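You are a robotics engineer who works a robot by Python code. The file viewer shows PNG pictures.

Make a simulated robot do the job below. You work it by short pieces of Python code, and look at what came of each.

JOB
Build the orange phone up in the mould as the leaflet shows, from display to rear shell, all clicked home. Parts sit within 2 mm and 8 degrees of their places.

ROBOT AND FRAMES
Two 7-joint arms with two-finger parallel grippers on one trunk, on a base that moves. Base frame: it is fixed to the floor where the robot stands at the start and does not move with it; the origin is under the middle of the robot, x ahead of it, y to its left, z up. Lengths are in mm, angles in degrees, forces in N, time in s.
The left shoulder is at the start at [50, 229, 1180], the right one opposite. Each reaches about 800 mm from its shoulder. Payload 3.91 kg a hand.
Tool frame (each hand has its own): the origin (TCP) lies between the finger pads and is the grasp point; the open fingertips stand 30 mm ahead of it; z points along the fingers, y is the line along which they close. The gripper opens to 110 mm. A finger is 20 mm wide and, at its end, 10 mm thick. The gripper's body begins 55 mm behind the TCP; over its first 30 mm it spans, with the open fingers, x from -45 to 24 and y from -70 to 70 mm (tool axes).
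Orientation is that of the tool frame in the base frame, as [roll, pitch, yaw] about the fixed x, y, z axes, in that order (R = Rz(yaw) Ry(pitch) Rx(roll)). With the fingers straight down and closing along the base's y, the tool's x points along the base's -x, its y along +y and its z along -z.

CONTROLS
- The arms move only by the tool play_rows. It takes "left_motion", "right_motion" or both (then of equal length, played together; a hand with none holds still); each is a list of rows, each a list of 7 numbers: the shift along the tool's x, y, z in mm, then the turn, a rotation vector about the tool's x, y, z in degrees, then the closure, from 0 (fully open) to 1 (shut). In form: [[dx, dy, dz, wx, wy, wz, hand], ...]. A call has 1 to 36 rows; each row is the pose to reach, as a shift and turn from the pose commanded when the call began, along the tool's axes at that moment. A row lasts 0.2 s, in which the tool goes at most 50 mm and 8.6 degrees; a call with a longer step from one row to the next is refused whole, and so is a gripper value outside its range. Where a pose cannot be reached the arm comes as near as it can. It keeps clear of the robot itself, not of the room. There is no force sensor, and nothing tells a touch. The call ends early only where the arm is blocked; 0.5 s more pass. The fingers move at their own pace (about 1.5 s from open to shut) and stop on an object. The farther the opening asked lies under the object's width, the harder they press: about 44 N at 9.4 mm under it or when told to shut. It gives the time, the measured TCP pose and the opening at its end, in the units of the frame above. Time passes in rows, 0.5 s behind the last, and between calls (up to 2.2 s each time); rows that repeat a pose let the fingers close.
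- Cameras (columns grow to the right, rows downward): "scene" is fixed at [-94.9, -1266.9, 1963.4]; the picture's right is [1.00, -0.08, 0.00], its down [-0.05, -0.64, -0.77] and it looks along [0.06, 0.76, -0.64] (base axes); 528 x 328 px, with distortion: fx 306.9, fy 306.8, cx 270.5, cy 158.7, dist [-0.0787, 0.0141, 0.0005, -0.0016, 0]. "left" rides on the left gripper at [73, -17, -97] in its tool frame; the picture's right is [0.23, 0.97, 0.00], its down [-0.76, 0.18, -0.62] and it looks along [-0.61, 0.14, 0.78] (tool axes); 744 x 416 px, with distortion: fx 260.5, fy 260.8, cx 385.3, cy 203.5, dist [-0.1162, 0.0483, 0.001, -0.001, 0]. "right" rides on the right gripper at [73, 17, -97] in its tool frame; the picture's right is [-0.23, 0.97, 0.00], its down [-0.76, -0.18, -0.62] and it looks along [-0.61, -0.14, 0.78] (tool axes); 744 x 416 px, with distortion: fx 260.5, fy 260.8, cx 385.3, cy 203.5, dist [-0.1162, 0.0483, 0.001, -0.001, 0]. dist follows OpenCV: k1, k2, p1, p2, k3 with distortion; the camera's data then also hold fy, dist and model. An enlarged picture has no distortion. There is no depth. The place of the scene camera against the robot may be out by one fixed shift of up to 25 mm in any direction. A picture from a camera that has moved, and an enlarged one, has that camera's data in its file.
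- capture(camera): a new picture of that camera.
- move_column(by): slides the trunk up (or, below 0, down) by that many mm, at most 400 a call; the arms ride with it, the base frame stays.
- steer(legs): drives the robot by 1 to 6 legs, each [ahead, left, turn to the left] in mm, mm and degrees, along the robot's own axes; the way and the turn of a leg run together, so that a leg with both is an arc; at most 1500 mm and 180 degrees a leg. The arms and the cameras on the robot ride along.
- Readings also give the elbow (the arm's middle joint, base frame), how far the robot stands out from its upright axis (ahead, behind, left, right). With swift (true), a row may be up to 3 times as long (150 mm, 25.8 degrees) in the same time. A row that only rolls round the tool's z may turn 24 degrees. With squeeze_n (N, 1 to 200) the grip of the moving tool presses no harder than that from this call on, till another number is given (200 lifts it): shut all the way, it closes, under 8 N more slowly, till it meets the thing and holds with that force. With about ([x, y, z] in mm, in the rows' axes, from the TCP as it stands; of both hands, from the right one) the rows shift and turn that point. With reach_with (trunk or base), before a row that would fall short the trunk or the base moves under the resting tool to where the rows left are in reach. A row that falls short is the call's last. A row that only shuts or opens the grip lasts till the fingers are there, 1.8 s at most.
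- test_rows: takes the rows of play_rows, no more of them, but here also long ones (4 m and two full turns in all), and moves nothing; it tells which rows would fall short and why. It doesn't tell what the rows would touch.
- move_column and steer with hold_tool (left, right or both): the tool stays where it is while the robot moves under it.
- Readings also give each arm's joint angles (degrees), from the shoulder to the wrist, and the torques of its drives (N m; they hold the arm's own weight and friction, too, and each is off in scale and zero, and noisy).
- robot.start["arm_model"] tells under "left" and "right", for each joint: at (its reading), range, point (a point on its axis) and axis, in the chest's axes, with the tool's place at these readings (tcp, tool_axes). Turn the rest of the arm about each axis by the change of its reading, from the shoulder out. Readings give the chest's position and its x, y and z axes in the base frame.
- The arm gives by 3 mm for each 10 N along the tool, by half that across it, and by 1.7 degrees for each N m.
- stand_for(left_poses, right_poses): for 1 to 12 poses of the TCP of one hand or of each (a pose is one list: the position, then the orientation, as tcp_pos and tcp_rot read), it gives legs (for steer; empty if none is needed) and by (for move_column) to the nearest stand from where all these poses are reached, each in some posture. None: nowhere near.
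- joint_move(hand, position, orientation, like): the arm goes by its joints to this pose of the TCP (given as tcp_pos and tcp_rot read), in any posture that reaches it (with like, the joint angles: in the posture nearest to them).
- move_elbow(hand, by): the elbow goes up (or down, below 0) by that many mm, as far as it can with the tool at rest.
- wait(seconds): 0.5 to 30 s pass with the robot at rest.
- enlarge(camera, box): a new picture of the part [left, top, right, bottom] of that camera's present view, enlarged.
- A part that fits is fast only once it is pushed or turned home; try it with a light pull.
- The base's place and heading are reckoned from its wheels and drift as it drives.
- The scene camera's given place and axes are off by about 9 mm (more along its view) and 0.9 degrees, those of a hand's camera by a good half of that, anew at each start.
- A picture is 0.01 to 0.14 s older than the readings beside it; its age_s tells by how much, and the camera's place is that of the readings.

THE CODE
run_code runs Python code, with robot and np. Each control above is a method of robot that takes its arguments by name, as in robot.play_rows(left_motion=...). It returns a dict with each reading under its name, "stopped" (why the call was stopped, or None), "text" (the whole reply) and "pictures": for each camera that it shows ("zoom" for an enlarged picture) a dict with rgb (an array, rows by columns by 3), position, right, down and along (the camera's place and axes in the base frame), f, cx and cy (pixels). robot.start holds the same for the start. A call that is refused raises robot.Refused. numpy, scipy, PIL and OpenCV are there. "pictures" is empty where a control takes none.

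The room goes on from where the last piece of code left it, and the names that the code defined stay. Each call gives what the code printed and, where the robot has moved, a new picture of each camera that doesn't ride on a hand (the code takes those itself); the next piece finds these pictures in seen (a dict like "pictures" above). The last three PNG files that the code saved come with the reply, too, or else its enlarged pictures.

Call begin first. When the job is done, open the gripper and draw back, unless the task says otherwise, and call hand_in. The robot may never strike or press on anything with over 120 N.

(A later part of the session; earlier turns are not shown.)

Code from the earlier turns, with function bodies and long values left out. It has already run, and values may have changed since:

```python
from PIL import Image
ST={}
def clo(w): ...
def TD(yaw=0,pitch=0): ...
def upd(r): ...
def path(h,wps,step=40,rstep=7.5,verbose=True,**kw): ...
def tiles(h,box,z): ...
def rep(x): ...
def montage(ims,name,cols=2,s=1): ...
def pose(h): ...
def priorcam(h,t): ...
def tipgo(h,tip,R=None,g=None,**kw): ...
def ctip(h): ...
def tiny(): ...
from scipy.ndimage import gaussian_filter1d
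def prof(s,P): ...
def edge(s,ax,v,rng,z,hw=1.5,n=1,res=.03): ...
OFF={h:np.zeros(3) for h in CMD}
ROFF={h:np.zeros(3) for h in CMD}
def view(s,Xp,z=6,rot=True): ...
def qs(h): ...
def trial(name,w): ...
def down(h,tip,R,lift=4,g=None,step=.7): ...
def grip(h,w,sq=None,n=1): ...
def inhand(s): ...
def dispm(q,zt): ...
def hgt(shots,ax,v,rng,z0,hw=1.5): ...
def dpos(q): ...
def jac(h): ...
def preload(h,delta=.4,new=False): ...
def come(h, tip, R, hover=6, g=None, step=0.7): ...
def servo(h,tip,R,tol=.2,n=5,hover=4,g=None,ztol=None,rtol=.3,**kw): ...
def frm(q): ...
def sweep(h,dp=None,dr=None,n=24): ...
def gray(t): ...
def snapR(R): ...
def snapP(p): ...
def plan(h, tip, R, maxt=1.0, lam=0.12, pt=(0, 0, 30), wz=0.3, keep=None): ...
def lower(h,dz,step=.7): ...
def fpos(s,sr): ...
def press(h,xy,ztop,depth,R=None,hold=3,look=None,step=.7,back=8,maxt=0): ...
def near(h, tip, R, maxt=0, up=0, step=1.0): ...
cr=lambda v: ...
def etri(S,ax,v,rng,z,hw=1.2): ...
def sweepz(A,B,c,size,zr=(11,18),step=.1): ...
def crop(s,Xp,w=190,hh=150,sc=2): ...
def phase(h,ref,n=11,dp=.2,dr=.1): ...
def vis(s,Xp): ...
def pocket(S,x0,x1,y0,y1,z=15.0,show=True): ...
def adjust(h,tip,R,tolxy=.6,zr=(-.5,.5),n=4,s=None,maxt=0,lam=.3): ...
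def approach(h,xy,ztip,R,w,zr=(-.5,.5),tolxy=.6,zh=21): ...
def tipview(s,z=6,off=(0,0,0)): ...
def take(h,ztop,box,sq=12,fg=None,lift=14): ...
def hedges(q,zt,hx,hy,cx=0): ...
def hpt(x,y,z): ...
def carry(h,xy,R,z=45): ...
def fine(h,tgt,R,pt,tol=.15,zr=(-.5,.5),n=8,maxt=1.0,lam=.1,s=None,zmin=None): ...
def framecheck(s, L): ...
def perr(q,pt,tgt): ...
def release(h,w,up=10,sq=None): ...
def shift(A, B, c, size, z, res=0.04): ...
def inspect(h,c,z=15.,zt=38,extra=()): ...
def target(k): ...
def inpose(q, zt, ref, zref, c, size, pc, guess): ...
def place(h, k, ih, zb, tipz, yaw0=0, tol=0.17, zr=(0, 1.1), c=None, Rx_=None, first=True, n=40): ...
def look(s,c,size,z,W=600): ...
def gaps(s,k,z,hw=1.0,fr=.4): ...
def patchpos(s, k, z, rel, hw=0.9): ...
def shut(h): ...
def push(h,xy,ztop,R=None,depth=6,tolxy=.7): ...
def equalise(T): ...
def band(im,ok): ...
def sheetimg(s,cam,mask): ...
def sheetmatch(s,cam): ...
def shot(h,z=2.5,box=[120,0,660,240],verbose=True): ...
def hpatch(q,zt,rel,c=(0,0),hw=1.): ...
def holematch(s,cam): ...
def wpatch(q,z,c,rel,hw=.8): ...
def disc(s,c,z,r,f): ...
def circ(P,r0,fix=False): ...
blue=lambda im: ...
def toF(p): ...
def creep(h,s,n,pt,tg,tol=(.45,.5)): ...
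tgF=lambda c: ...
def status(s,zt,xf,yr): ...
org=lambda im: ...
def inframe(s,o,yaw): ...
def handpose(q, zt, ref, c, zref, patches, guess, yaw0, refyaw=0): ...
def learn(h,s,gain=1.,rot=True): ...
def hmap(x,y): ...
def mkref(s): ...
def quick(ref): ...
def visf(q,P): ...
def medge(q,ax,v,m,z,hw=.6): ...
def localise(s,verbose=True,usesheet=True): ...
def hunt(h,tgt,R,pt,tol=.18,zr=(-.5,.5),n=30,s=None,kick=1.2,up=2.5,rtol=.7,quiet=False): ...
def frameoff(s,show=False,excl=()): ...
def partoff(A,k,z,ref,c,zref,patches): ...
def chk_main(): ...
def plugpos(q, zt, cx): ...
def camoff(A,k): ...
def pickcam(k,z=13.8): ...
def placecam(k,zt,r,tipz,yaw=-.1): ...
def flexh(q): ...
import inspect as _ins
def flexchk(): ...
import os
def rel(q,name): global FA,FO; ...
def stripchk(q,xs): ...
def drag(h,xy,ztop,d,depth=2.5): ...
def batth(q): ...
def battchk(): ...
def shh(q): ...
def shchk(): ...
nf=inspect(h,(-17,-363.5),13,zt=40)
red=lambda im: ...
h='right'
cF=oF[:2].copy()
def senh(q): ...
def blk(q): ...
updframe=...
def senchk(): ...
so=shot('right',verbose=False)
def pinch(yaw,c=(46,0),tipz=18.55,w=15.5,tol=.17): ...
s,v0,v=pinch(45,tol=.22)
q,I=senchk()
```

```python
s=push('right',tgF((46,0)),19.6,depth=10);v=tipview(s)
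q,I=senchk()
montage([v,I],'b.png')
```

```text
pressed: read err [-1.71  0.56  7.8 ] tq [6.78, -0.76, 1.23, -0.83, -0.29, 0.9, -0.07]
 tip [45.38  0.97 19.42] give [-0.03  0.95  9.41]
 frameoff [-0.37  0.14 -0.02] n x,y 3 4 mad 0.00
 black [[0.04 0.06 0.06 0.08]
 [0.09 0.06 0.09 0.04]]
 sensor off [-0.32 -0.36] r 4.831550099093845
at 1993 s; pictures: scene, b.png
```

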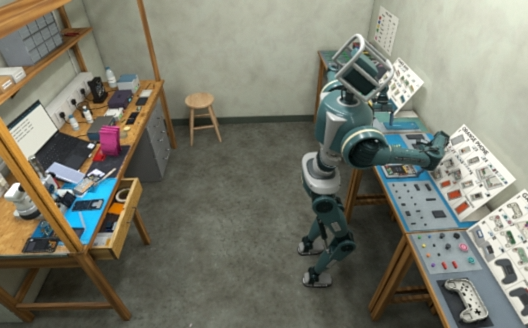

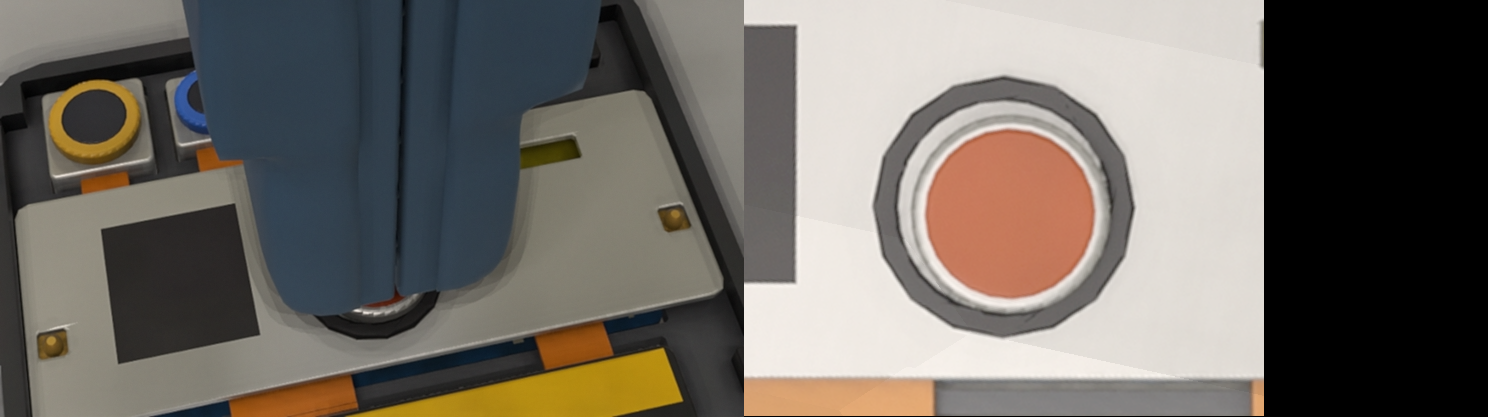

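```python
s,v0,v=pinch(-45,tol=.22,tipz=18.65)
q,I=senchk()
montage([v0,v,I],'m.png')
```

```text
grip right 22.0
 hover [44.56  0.1  24.97] 63 [0.04 0.02 0.04] 15.2
 hunt 12 tip [45.78  0.1  18.97] err [ 0.14 -0.03  0.32] rot [ 0.06 -0.01 -0.01] n 44 sd 0.05 w 15.2 GOOD
 grip right 10.1
 pinched [ 0.13 -0.1  18.95] 10.1
 grip right 15.4
 frameoff [-0.34  0.19  0.02] n x,y 3 4 mad 0.01
 black [[ 0.02  0.03 -0.01 -0.  ]
 [ 0.07  0.03  0.07  0.03]]
 sensor off [ 0.01 -0.03] r 4.831460009745559
at 2028 s; pictures: scene, m.png
```

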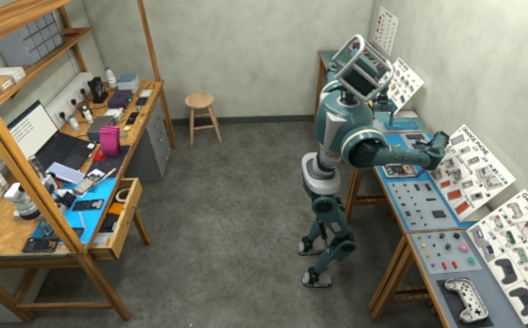

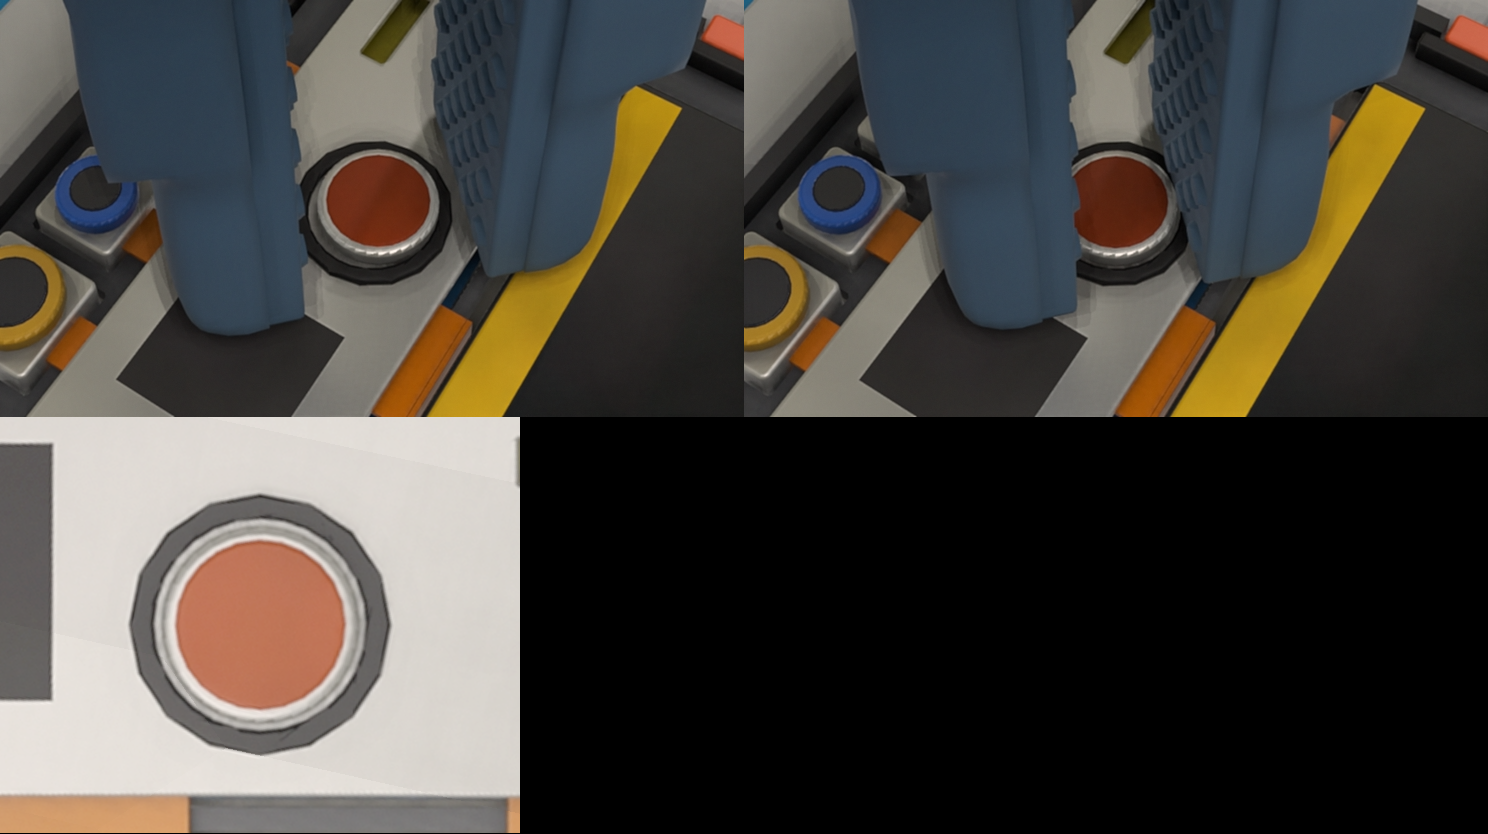

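```python
def polar(q,c,z,rr,n=720):
    th=np.arange(n)*2*np.pi/n
    P=np.stack([c[0]+np.outer(np.cos(th),rr),c[1]+np.outer(np.sin(th),rr),np.full((n,len(rr)),z)],-1)
    return prof(q,P)[0].astype(float)
def facets(q,c,z):
    o=circ(disc(q,c,z,6,red),4.82);rr=np.arange(4.4,5.25,.01);im=polar(q,o[:2],z,rr);g=im[...,2]
    g=(g-g[:,:10].mean(1,keepdims=True));w=np.clip(np.gradient(gaussian_filter1d(g,3,axis=1),axis=1),0,None)**2;r=(w*rr).sum(1)/w.sum(1)
    F=np.fft.rfft(r-r.mean())/len(r)*2;k=np.argsort(-np.abs(F[8:80]))[:4]+8
    print([(int(j),round(abs(F[j]),4),round(-np.degrees(np.angle(F[j]))/j,2)) for j in k])
    return polar(q,o[:2],z,np.arange(4.2,6,.01),1440).transpose(1,0,2)
a=facets(nf,cF,13.4);b=facets(q,tgF((46,0)),19.55)
montage([np.clip(a*1.3,0,255),b],'m.png',cols=1)
```

```text
[(24, np.float64(0.0158), np.float64(-0.08)), (15, np.float64(0.0025), np.float64(4.02)), (48, np.float64(0.0025), np.float64(0.26)), (17, np.float64(0.0024), np.float64(-4.72))]
[(24, np.float64(0.0154), np.float64(0.68)), (48, np.float64(0.0041), np.float64(0.48)), (25, np.float64(0.0017), np.float64(-4.49)), (16, np.float64(0.0016), np.float64(9.87))]
at 2028 s; pictures: m.png
```

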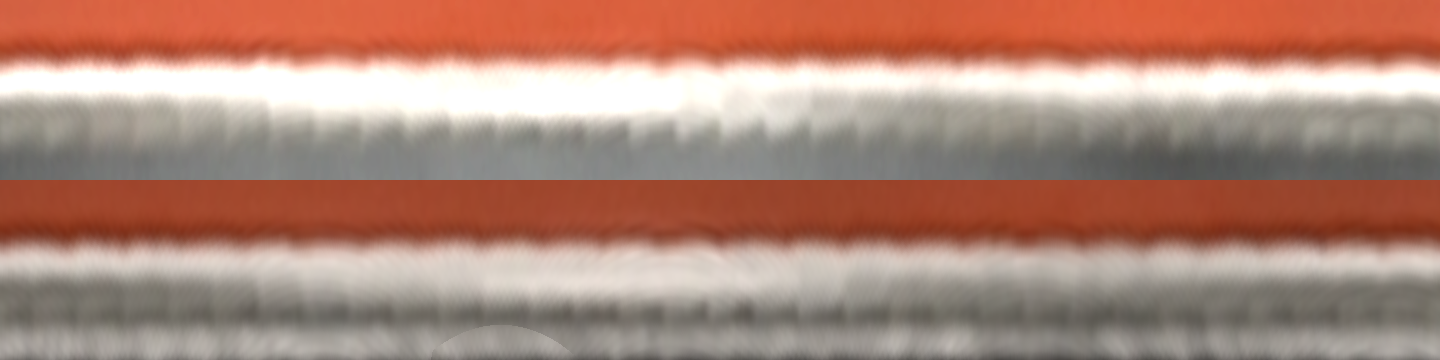

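```python
s=push('right',tgF((46,0)),19.6,depth=8);v=tipview(s)
q,I=senchk();facets(q,tgF((46,0)),19.55)
montage([v,I],'b.png')
```

```text
pressed: read err [-1.27 -1.43  9.4 ] tq [7.32, -0.07, 2.1, -0.32, -0.15, 0.95, -0.05]
 tip [46.73  0.03 19.44] give [ 0.68 -0.05  8.16]
 frameoff [-0.41  0.38  0.05] n x,y 3 4 mad 0.00
 black [[0.01 0.01 0.02 0.03]
 [0.09 0.07 0.08 0.05]]
 sensor off [-0.33  0.39] r 4.834674207728539
[(24, np.float64(0.0141), np.float64(0.65)), (48, np.float64(0.0028), np.float64(0.6)), (12, np.float64(0.0024), np.float64(2.32)), (30, np.float64(0.0017), np.float64(-0.35))]
at 2045 s; pictures: scene, b.png
```

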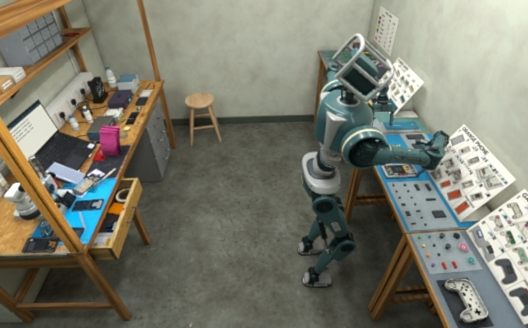

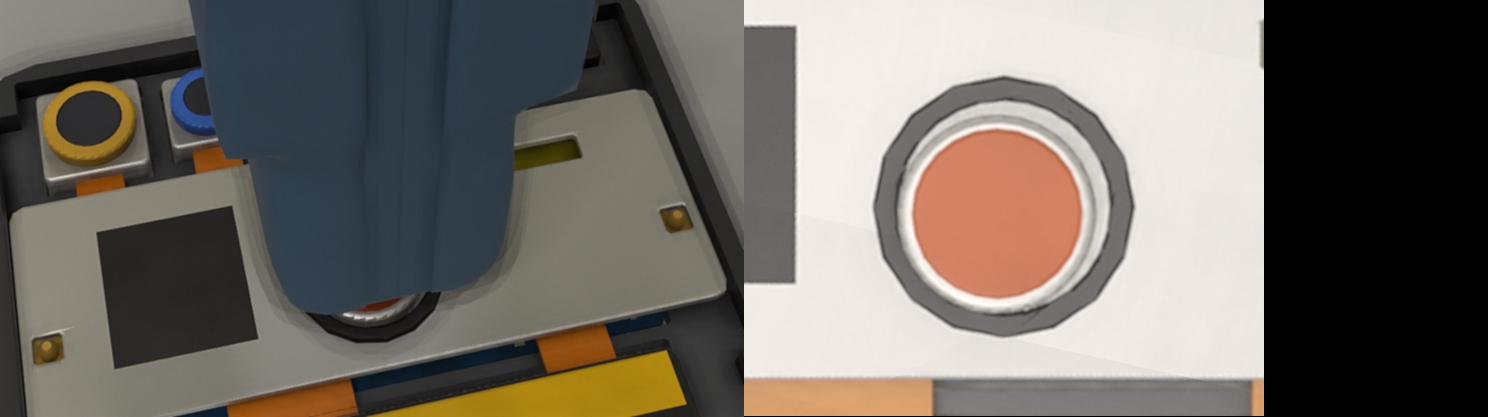

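```python
s,v0,v=pinch(45,tol=.2,tipz=18.7)
q,I=senchk();facets(q,tgF((46,0)),19.55)
montage([v0,v,I],'m.png')
```

```text
grip right 18.8
 hover [44.56  0.44 24.64] 25 [0.08 0.04 0.06] 15.6
 hunt 5 tip [45.44  0.61 19.13] err [-0.15  0.18  0.43] rot [ 0.06 -0.16  0.15] n 21 sd 0.08 w 15.6 GOOD
 grip right 10.1
 pinched [-0.09  0.12 19.1 ] 10.1
 grip right 15.0
 frameoff [-0.38  0.37  0.08] n x,y 3 4 mad 0.01
 black [[-0.04 -0.03 -0.04 -0.03]
 [ 0.08  0.06  0.08  0.05]]
 sensor off [-0.    0.04] r 4.832631973792958
[(24, np.float64(0.0139), np.float64(0.39)), (48, np.float64(0.0036), np.float64(0.43)), (14, np.float64(0.002), np.float64(11.91)), (44, np.float64(0.0015), np.float64(0.58))]
at 2066 s; pictures: scene, m.png
```

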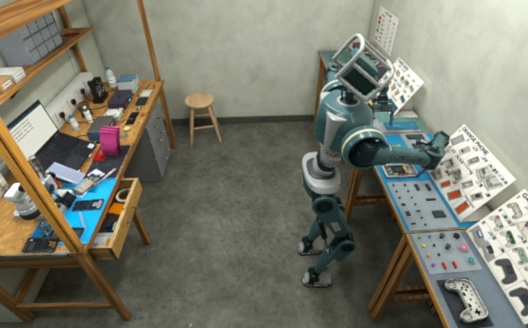

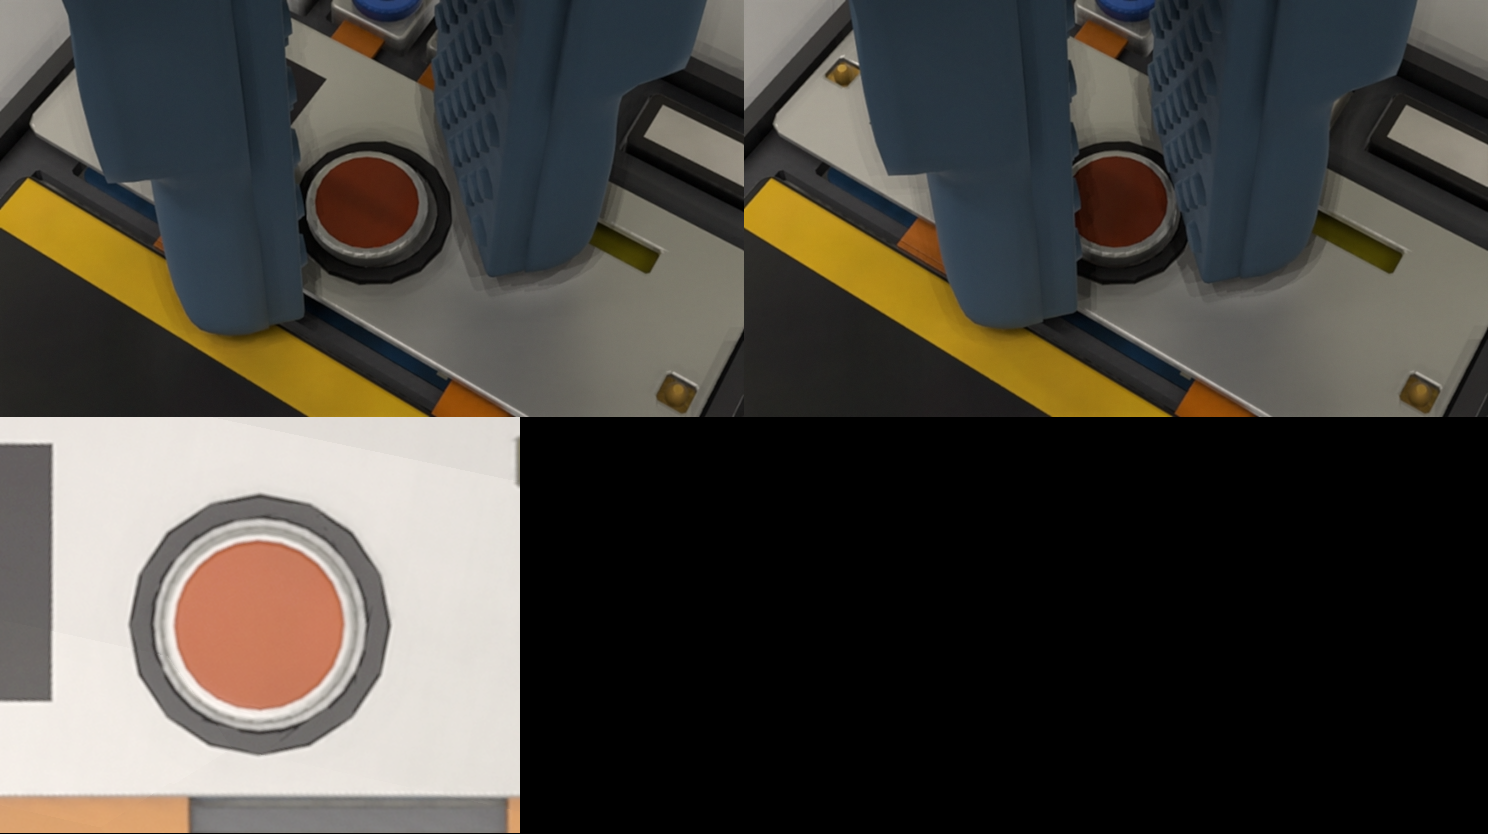

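```python
def nearchk():
    q=inspect('right',(-55,0),17.85,extra=[(-62,25,17),(-62,-25,17),(-34,-28,17)]);u=frameoff(q,show=True);updframe(q)
    for k,rel_,z,c in(('spk',(-8.5,2.5,-5,5),17.85,(-62.5,25.5)),('jack',(3.5,6,-3,3),17.85,(-67,-28))): wpatch(q,z,tgF(c),rel_)
    c=tgF((-55,10));print(' flex plug',[round(edge(q,'x',c[0]+v_,(c[1]-4,c[1]+4),16.45,hw=.6)-c[0]-v_,2) for v_ in (-2.02,2.1)],[round(edge(q,'y',c[1]+v_,(c[0]-1,c[0]+1),16.45,hw=.8)-c[1]-v_,2) for v_ in(-5.83,5.83)])
    c=tgF((-56.5,-18.5));print(' motor',circ(disc(q,c,17.,5,blue),3)[:2]-c)
    return q
q0=nearchk()
s=drag('right',tgF((-62.5,24)),17.85,[2.5,-2.5]);v1=tipview(s)
q1=nearchk()
s=drag('right',tgF((-65,-26)),17.85,[2.5,2.5]);v2=tipview(s)
q2=nearchk()
montage([v1,v2,look(q2,(-55,0),(55,80),17,W=740)],'m.png')
```

```text
frameoff [-0.32  0.46  0.02] n x,y 4 4 mad 0.00
spk#0:0.00 spk#1:0.00 spk#2:0.01 spk#3:0.01 jack#0:-0.01 jack#1:0.00 jack#2:-0.02 jack#3:-0.00
 frameoff [-0.32  0.46  0.02] n x,y 4 4 mad 0.00
  right off x 0.00 y 0.01 [0.   0.   0.01 0.01]
  right off x -0.00 y -0.01 [-0.01  0.   -0.02  0.  ]
 flex plug [np.float64(-0.11), np.float64(-0.06)] [np.float64(-0.16), np.float64(-0.12)]
 motor [-0.    0.07]
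 dragged: read err [-3.16  0.58  4.2 ]
 tip [-62.41  23.27  17.6 ]
 frameoff [ 0.44 -0.25  0.09] n x,y 4 4 mad 0.00
spk#0:-0.00 spk#1:-0.00 spk#2:0.00 spk#3:0.00 jack#0:-0.01 jack#1:0.01 jack#2:-0.01 jack#3:-0.00
 frameoff [ 0.44 -0.25  0.09] n x,y 4 4 mad 0.00
  right off x -0.00 y 0.00 [-0. -0.  0.  0.]
  right off x 0.00 y 0.00 [-0.01  0.01 -0.    0.01]
 flex plug [np.float64(-0.12), np.float64(-0.08)] [np.float64(-0.16), np.float64(-0.13)]
 motor [-0.01  0.08]
 dragged: read err [-4.12 -1.54  2.3 ]
 tip [-63.93 -25.9   17.97]
 frameoff [ 0.48  0.41 -0.02] n x,y 4 4 mad 0.00
spk#0:-0.00 spk#1:0.01 spk#2:-0.00 spk#3:-0.00 jack#0:-0.01 jack#1:0.00 jack#2:-0.00 jack#3:0.01
 frameoff [ 0.48  0.41 -0.02] n x,y 4 4 mad 0.00
  right off x 0.00 y -0.00 [-0.    0.01 -0.   -0.  ]
  right off x 0.00 y 0.00 [-0.01  0.01 -0.    0.01]
 flex plug [np.float64(-0.11), np.float64(-0.06)] [np.float64(-0.16), np.float64(-0.12)]
 motor [0.02 0.09]
at 2098 s; pictures: scene, m.png
```

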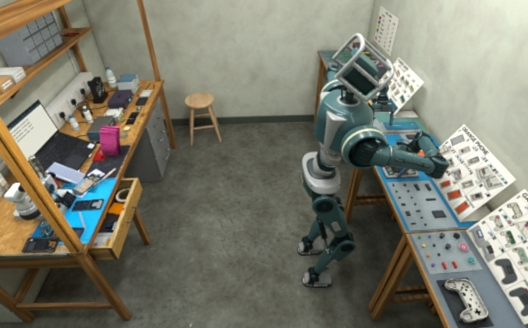

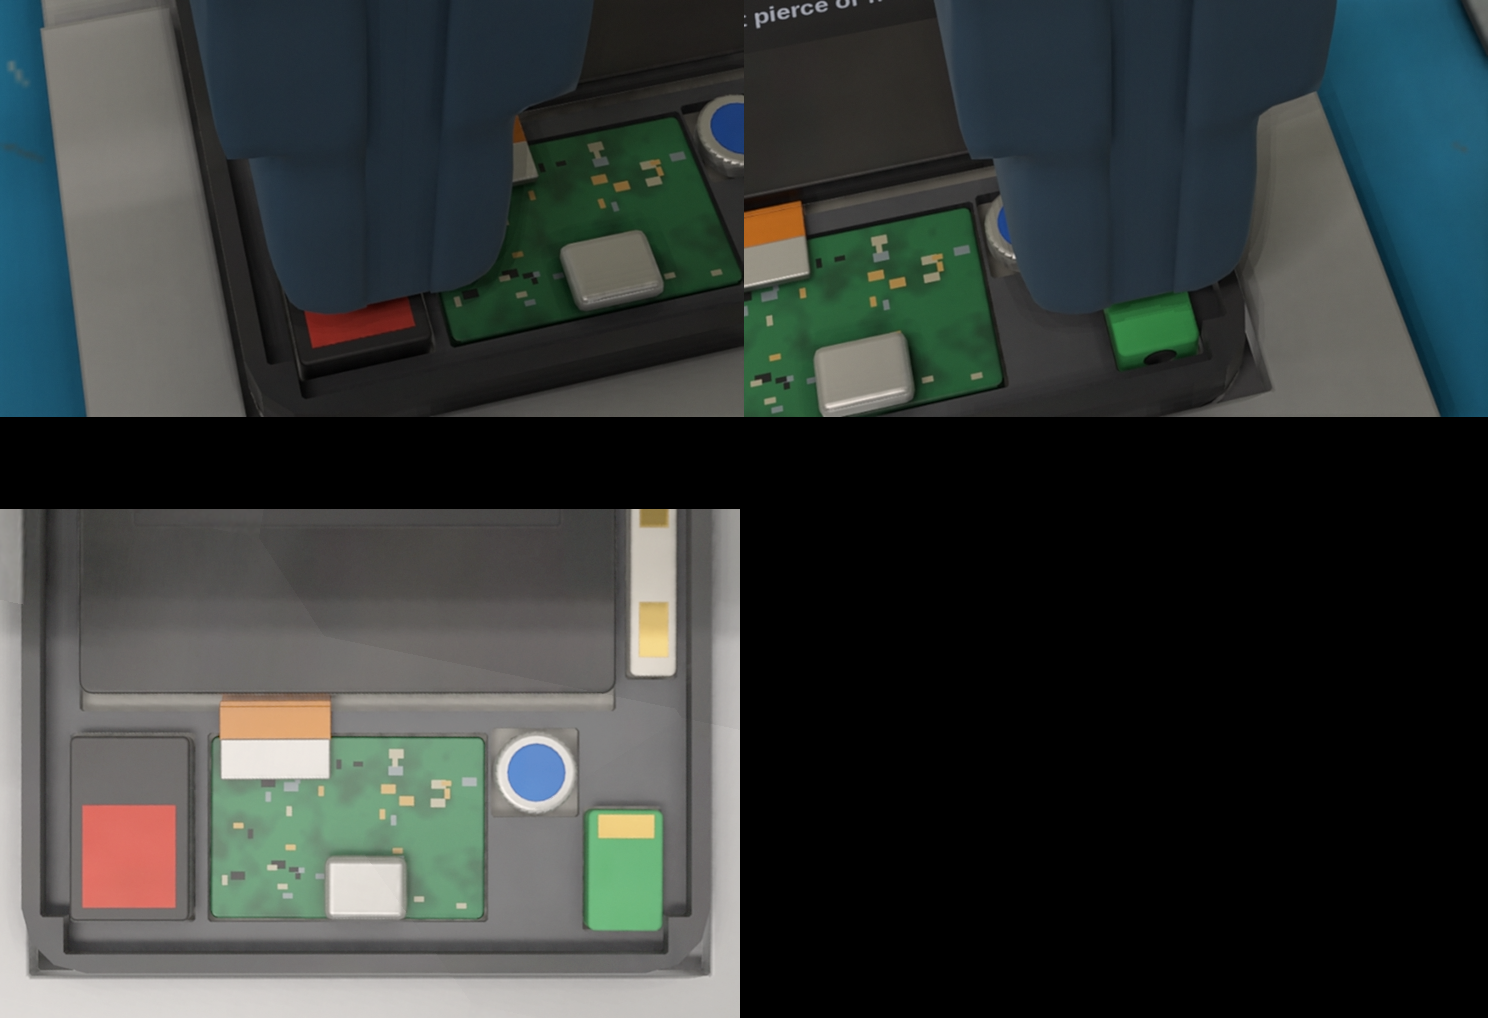

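```python
s=push('right',tgF((-62.5,-24)),17.85,depth=6);v1=tipview(s)
s=drag('right',tgF((-62.5,-24.2)),17.85,[-1.5,2.5]);v2=tipview(s)
q2=nearchk()
s=drag('right',tgF((-62.5,-23.5)),17.85,[2.5,-1]);v3=tipview(s)
q2=nearchk()
montage([v1,v2,v3],'m.png')
```

```text
pressed: read err [-1.7  -0.14  6.6 ] tq [7.62, -0.36, 2.97, 0.22, -0.13, 0.46, -0.05]
 tip [-61.87 -22.55  17.41] give [0.17 0.6  5.95]
 dragged: read err [-1.4  -2.37  2.6 ]
 tip [-62.62 -22.02  17.63]
 frameoff [ 0.32  0.26 -0.13] n x,y 4 4 mad 0.00
spk#0:0.00 spk#1:0.00 spk#2:0.00 spk#3:0.00 jack#0:-0.01 jack#1:0.01 jack#2:-0.01 jack#3:0.00
 frameoff [ 0.32  0.26 -0.13] n x,y 4 4 mad 0.00
  right off x 0.00 y 0.01 [0.   0.   0.01 0.01]
  right off x -0.00 y -0.01 [-0.01  0.01 -0.02 -0.01]
 flex plug [np.float64(-0.14), np.float64(-0.1)] [np.float64(-0.16), np.float64(-0.13)]
 motor [-0.03  0.08]
 dragged: read err [-3.67 -0.23  3.5 ]
 tip [-61.56 -23.28  17.54]
 frameoff [0.44 0.08 0.14] n x,y 4 4 mad 0.01
spk#0:-0.00 spk#1:-0.00 spk#2:0.01 spk#3:0.00 jack#0:-0.01 jack#1:0.01 jack#2:-0.01 jack#3:-0.01
 frameoff [0.44 0.08 0.14] n x,y 4 4 mad 0.01
  right off x -0.00 y -0.00 [-0.   -0.    0.   -0.01]
  right off x 0.00 y 0.00 [-0.01  0.01  0.    0.  ]
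 flex plug [np.float64(-0.14), np.float64(-0.1)] [np.float64(-0.15), np.float64(-0.12)]
 motor [-0.03  0.1 ]
at 2138 s; pictures: scene, m.png
```

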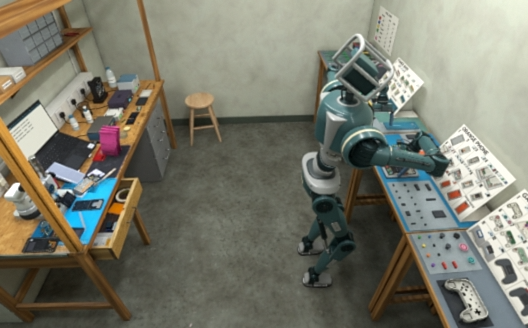

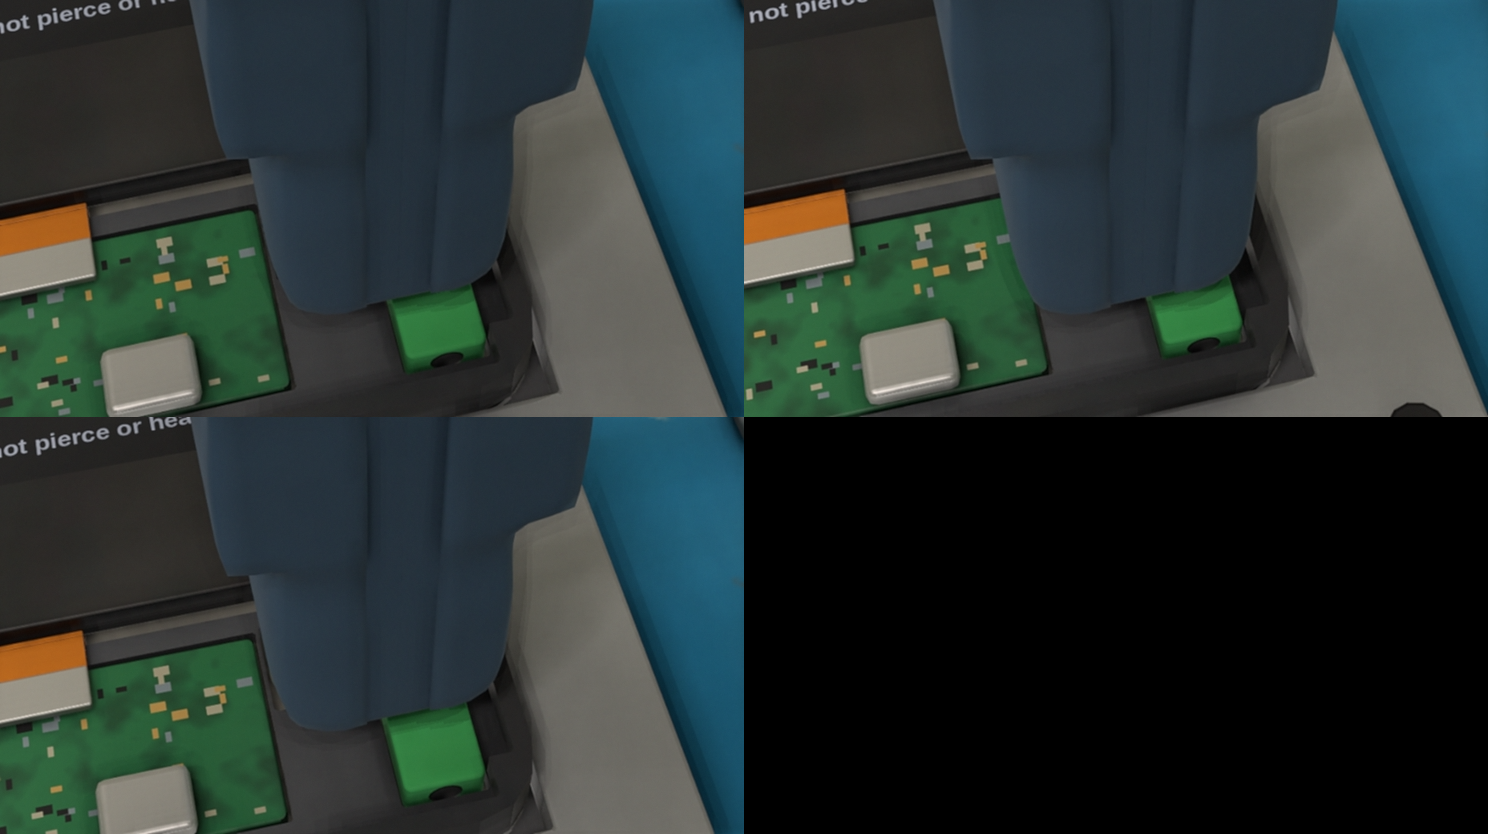

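```python
q,I=senchk()
qall=inspect('right',(0,0),17,zt=60,extra=[(55,20,17),(55,-20,17),(-55,20,17),(-55,-20,17)])
A_=look(qall,(0,0),(170,95),17,W=1300)
tipgo('right',(20,-150,110),TD(0,15),0,verbose=False)
T=robot.capture(camera='right')['pictures']['right']
Image.fromarray(np.asarray(T['rgb']).astype('uint8')[::-1,::-1]).resize((1488,832),Image.LANCZOS).save('b.png')
Image.fromarray(A_).save('m.png')
```

```text
frameoff [0.33 0.   0.16] n x,y 3 4 mad 0.00
 black [[-0.05 -0.05 -0.01 -0.01]
 [ 0.07  0.08  0.07  0.07]]
 sensor off [0.06 0.04] r 4.836970239289489
at 2142 s; pictures: scene, b.png, m.png
```

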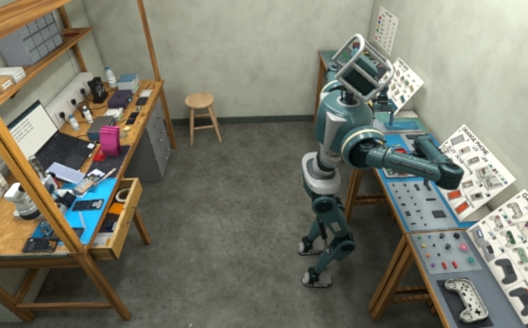

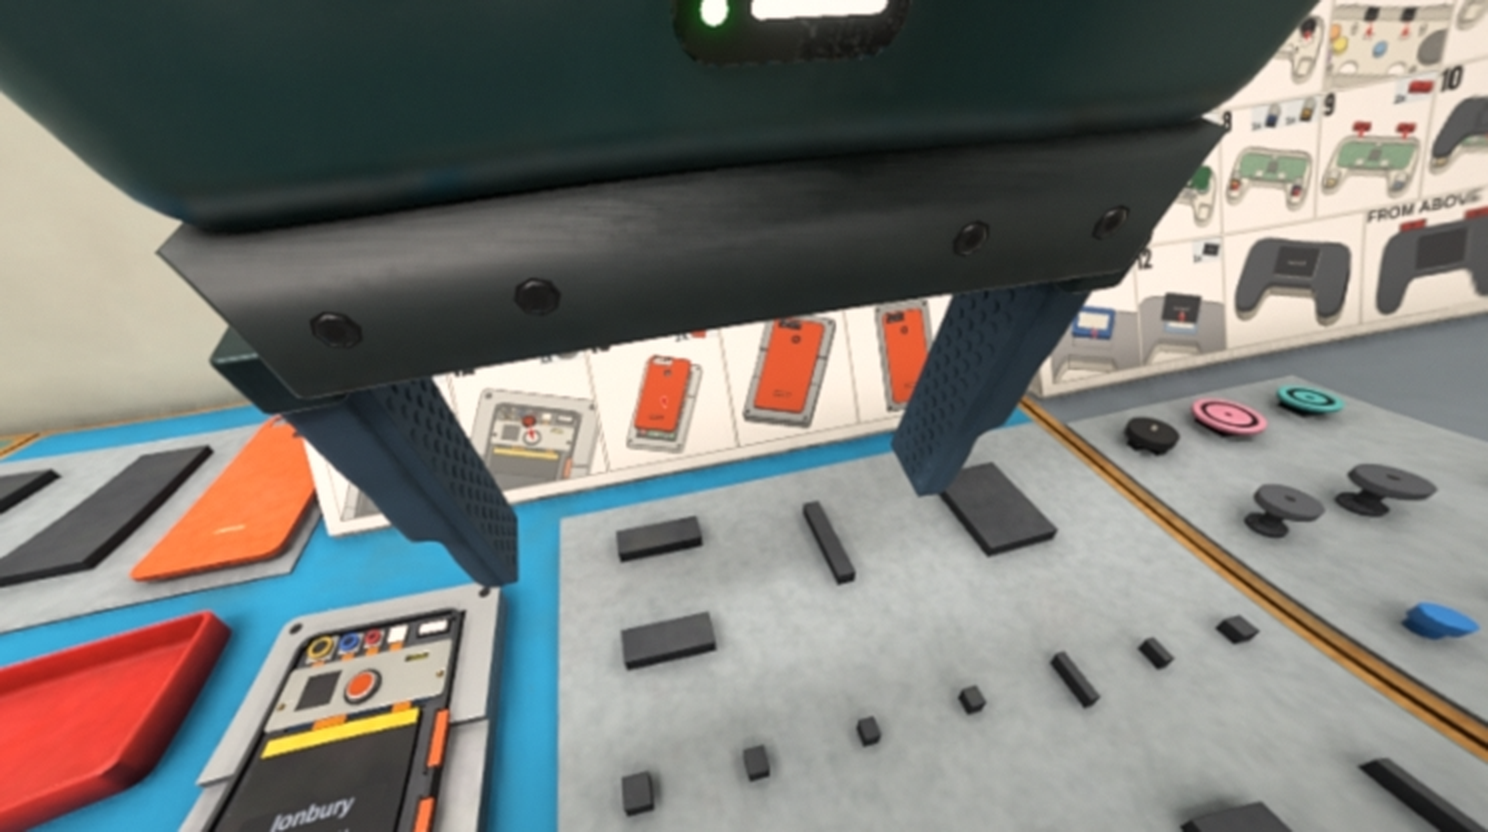

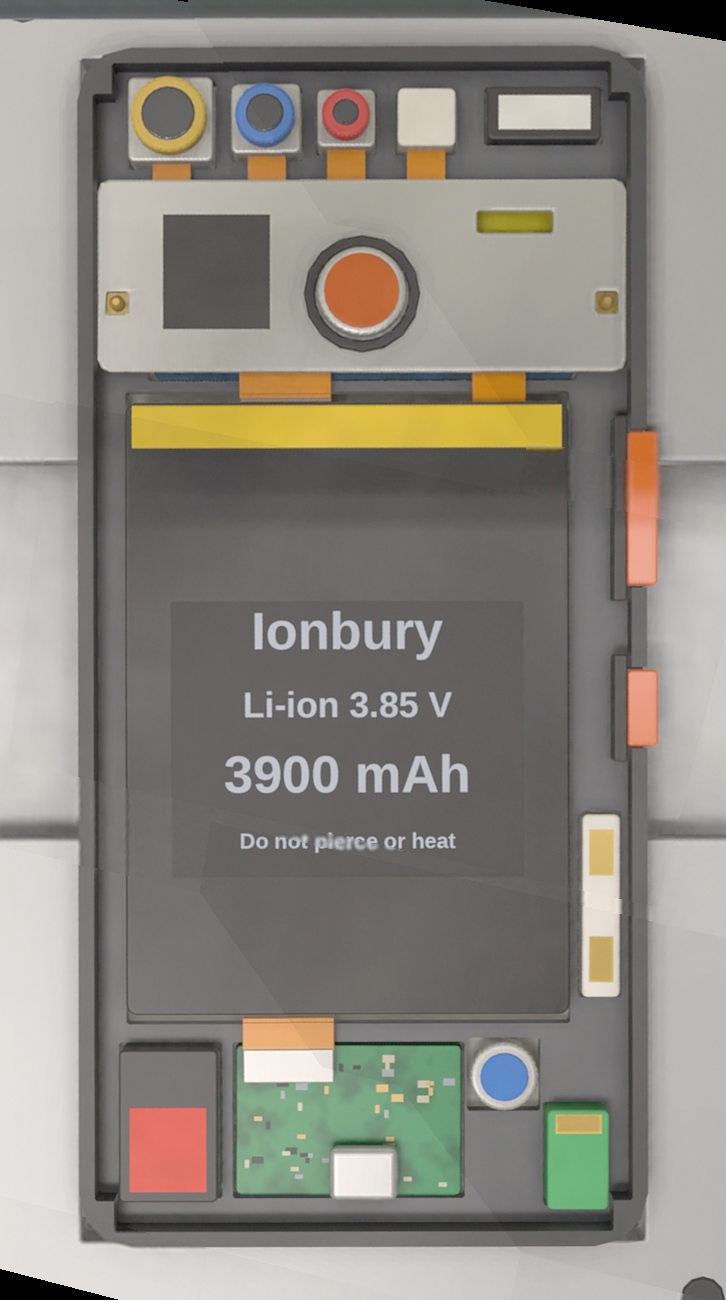

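```python
print(os.listdir('pics')[:10],len(os.listdir('pics')))
print(ST['right_joint angles'] if 'right_joint angles' in ST else [k for k in ST])
tipgo('right',(60,-150,170),TD(0,30),0,verbose=True)
tipgo('right',(70,-150,215),TD(0,55),0,verbose=True)
T=robot.capture(camera='right')['pictures']['right']
Image.fromarray(np.asarray(T['rgb']).astype('uint8')[::-1,::-1]).resize((1488,832),Image.LANCZOS).save('b.png')
```

```text
['1115_zoom.png', '669_zoom.json', '1725_zoom.png', '1844_zoom.png', '011_zoom.png', '3367_zoom.json', '1131_zoom.json', '4038_zoom.png', '3566_zoom.png', '3002_zoom.png'] 6488
[96.1, 40.6, -105.4, 123.0, 72.3, -76.4, 86.4]
right at [  42.31 -150.11  196.4 ] err [-2.69 -0.11  0.42] [ 0.26  0.1  -0.22] w 109.9 t 2143.2
right at [  44.43 -151.16  232.9 ] err [-0.99 -1.16  0.69] [0.4 0.1 0.1] w 109.9 t 2144.6
at 2145 s; pictures: scene, b.png
```

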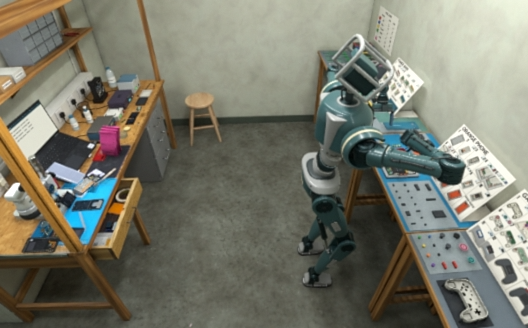

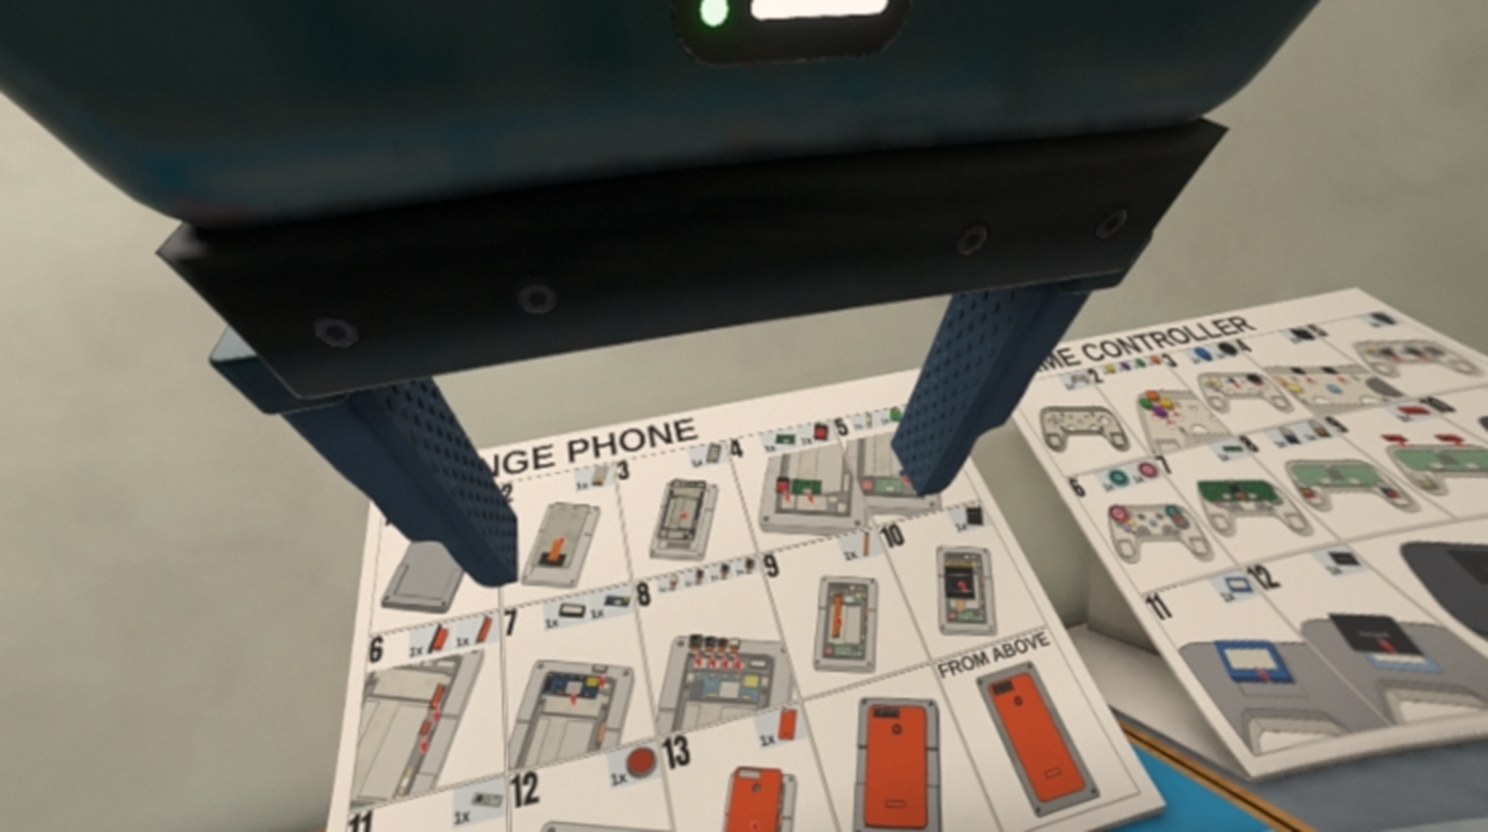

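```python
def zz(x0,y0,x1,y1):
    b=[744-x1/2,416-y1/2,744-x0/2,416-y0/2]
    return np.asarray(robot.enlarge(camera='right',box=[int(v) for v in b])['pictures']['zoom']['rgb']).astype('uint8')[::-1,::-1]
a=zz(490,590,810,770);b=zz(620,430,940,610)
tipgo('right',(70,-150,150),TD(0,40),0,verbose=False)
T=robot.capture(camera='right')['pictures']['right']
c=np.asarray(T['rgb']).astype('uint8')[::-1,::-1]
d=zz(420,560,900,830)
montage([a,b,c,d],'m.png')
```

```text
at 2146 s; pictures: scene, m.png
```

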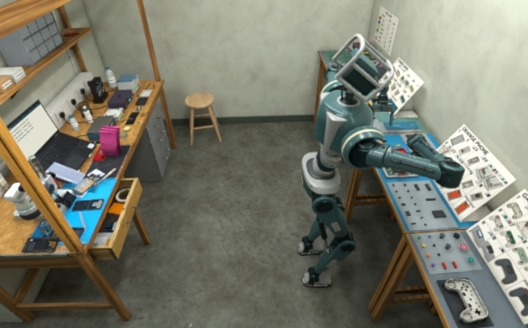

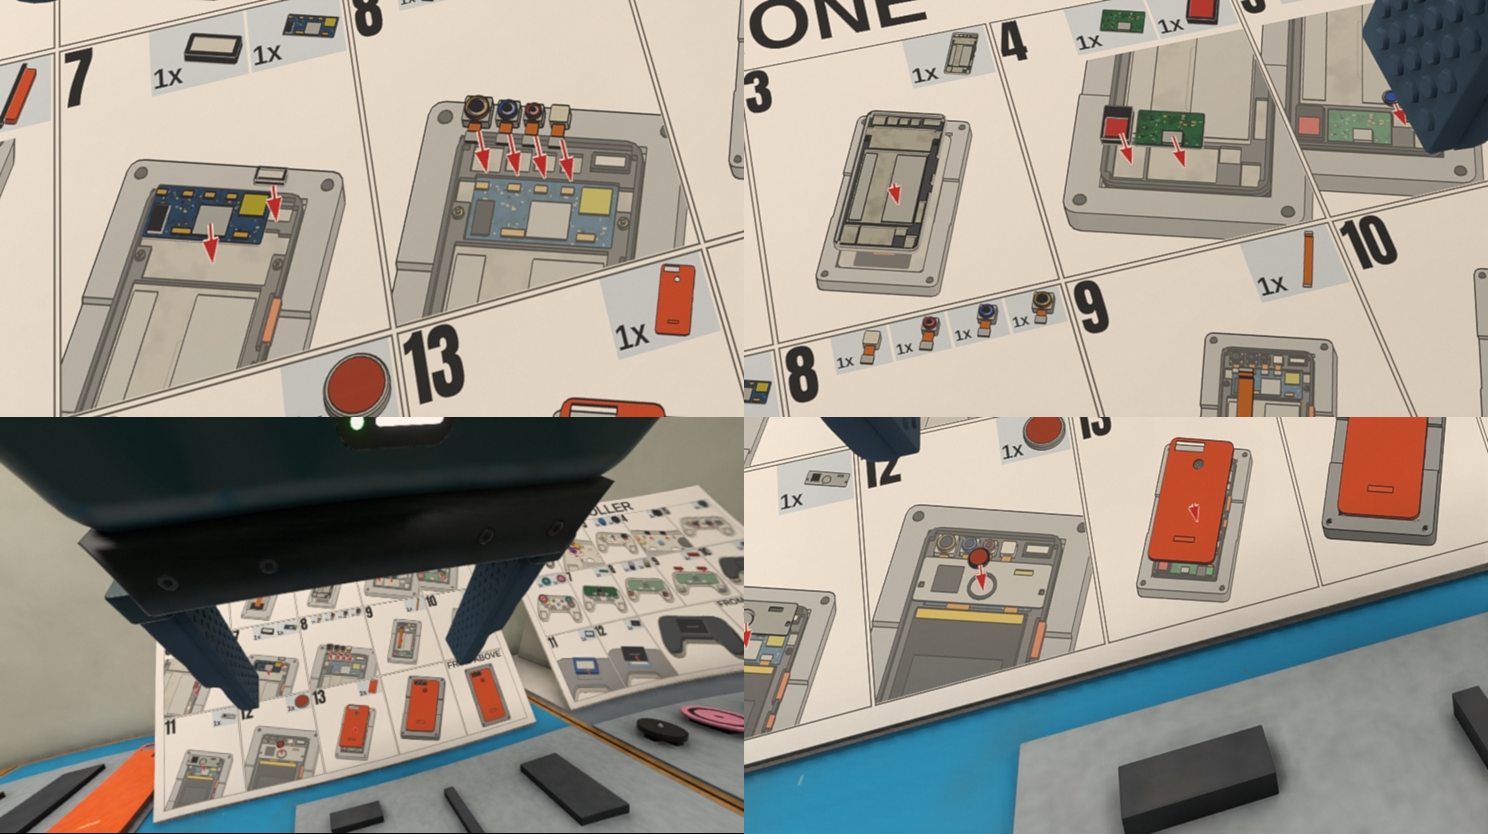

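```python
def wide(h):
    T=tiles(h,[120,0,660,240],2.5);p=robot.capture(camera=h)['pictures'][h];return p,priorcam(h,T[0])
W1=wide('right')
tipgo('right',(60,-20,190),TD(10,50),0,verbose=False)
W2=wide('right')
montage([np.asarray(w[0]['rgb'])[::-1,::-1] for w in(W1,W2)],'m.png',cols=1,s=2)
tipgo('right',(40,-150,170),TD(0,25),0,verbose=False)
tipgo('right',(0,-300,110),TD(0,0),0,verbose=False)
```

```text
at 2150 s; pictures: scene, m.png
```

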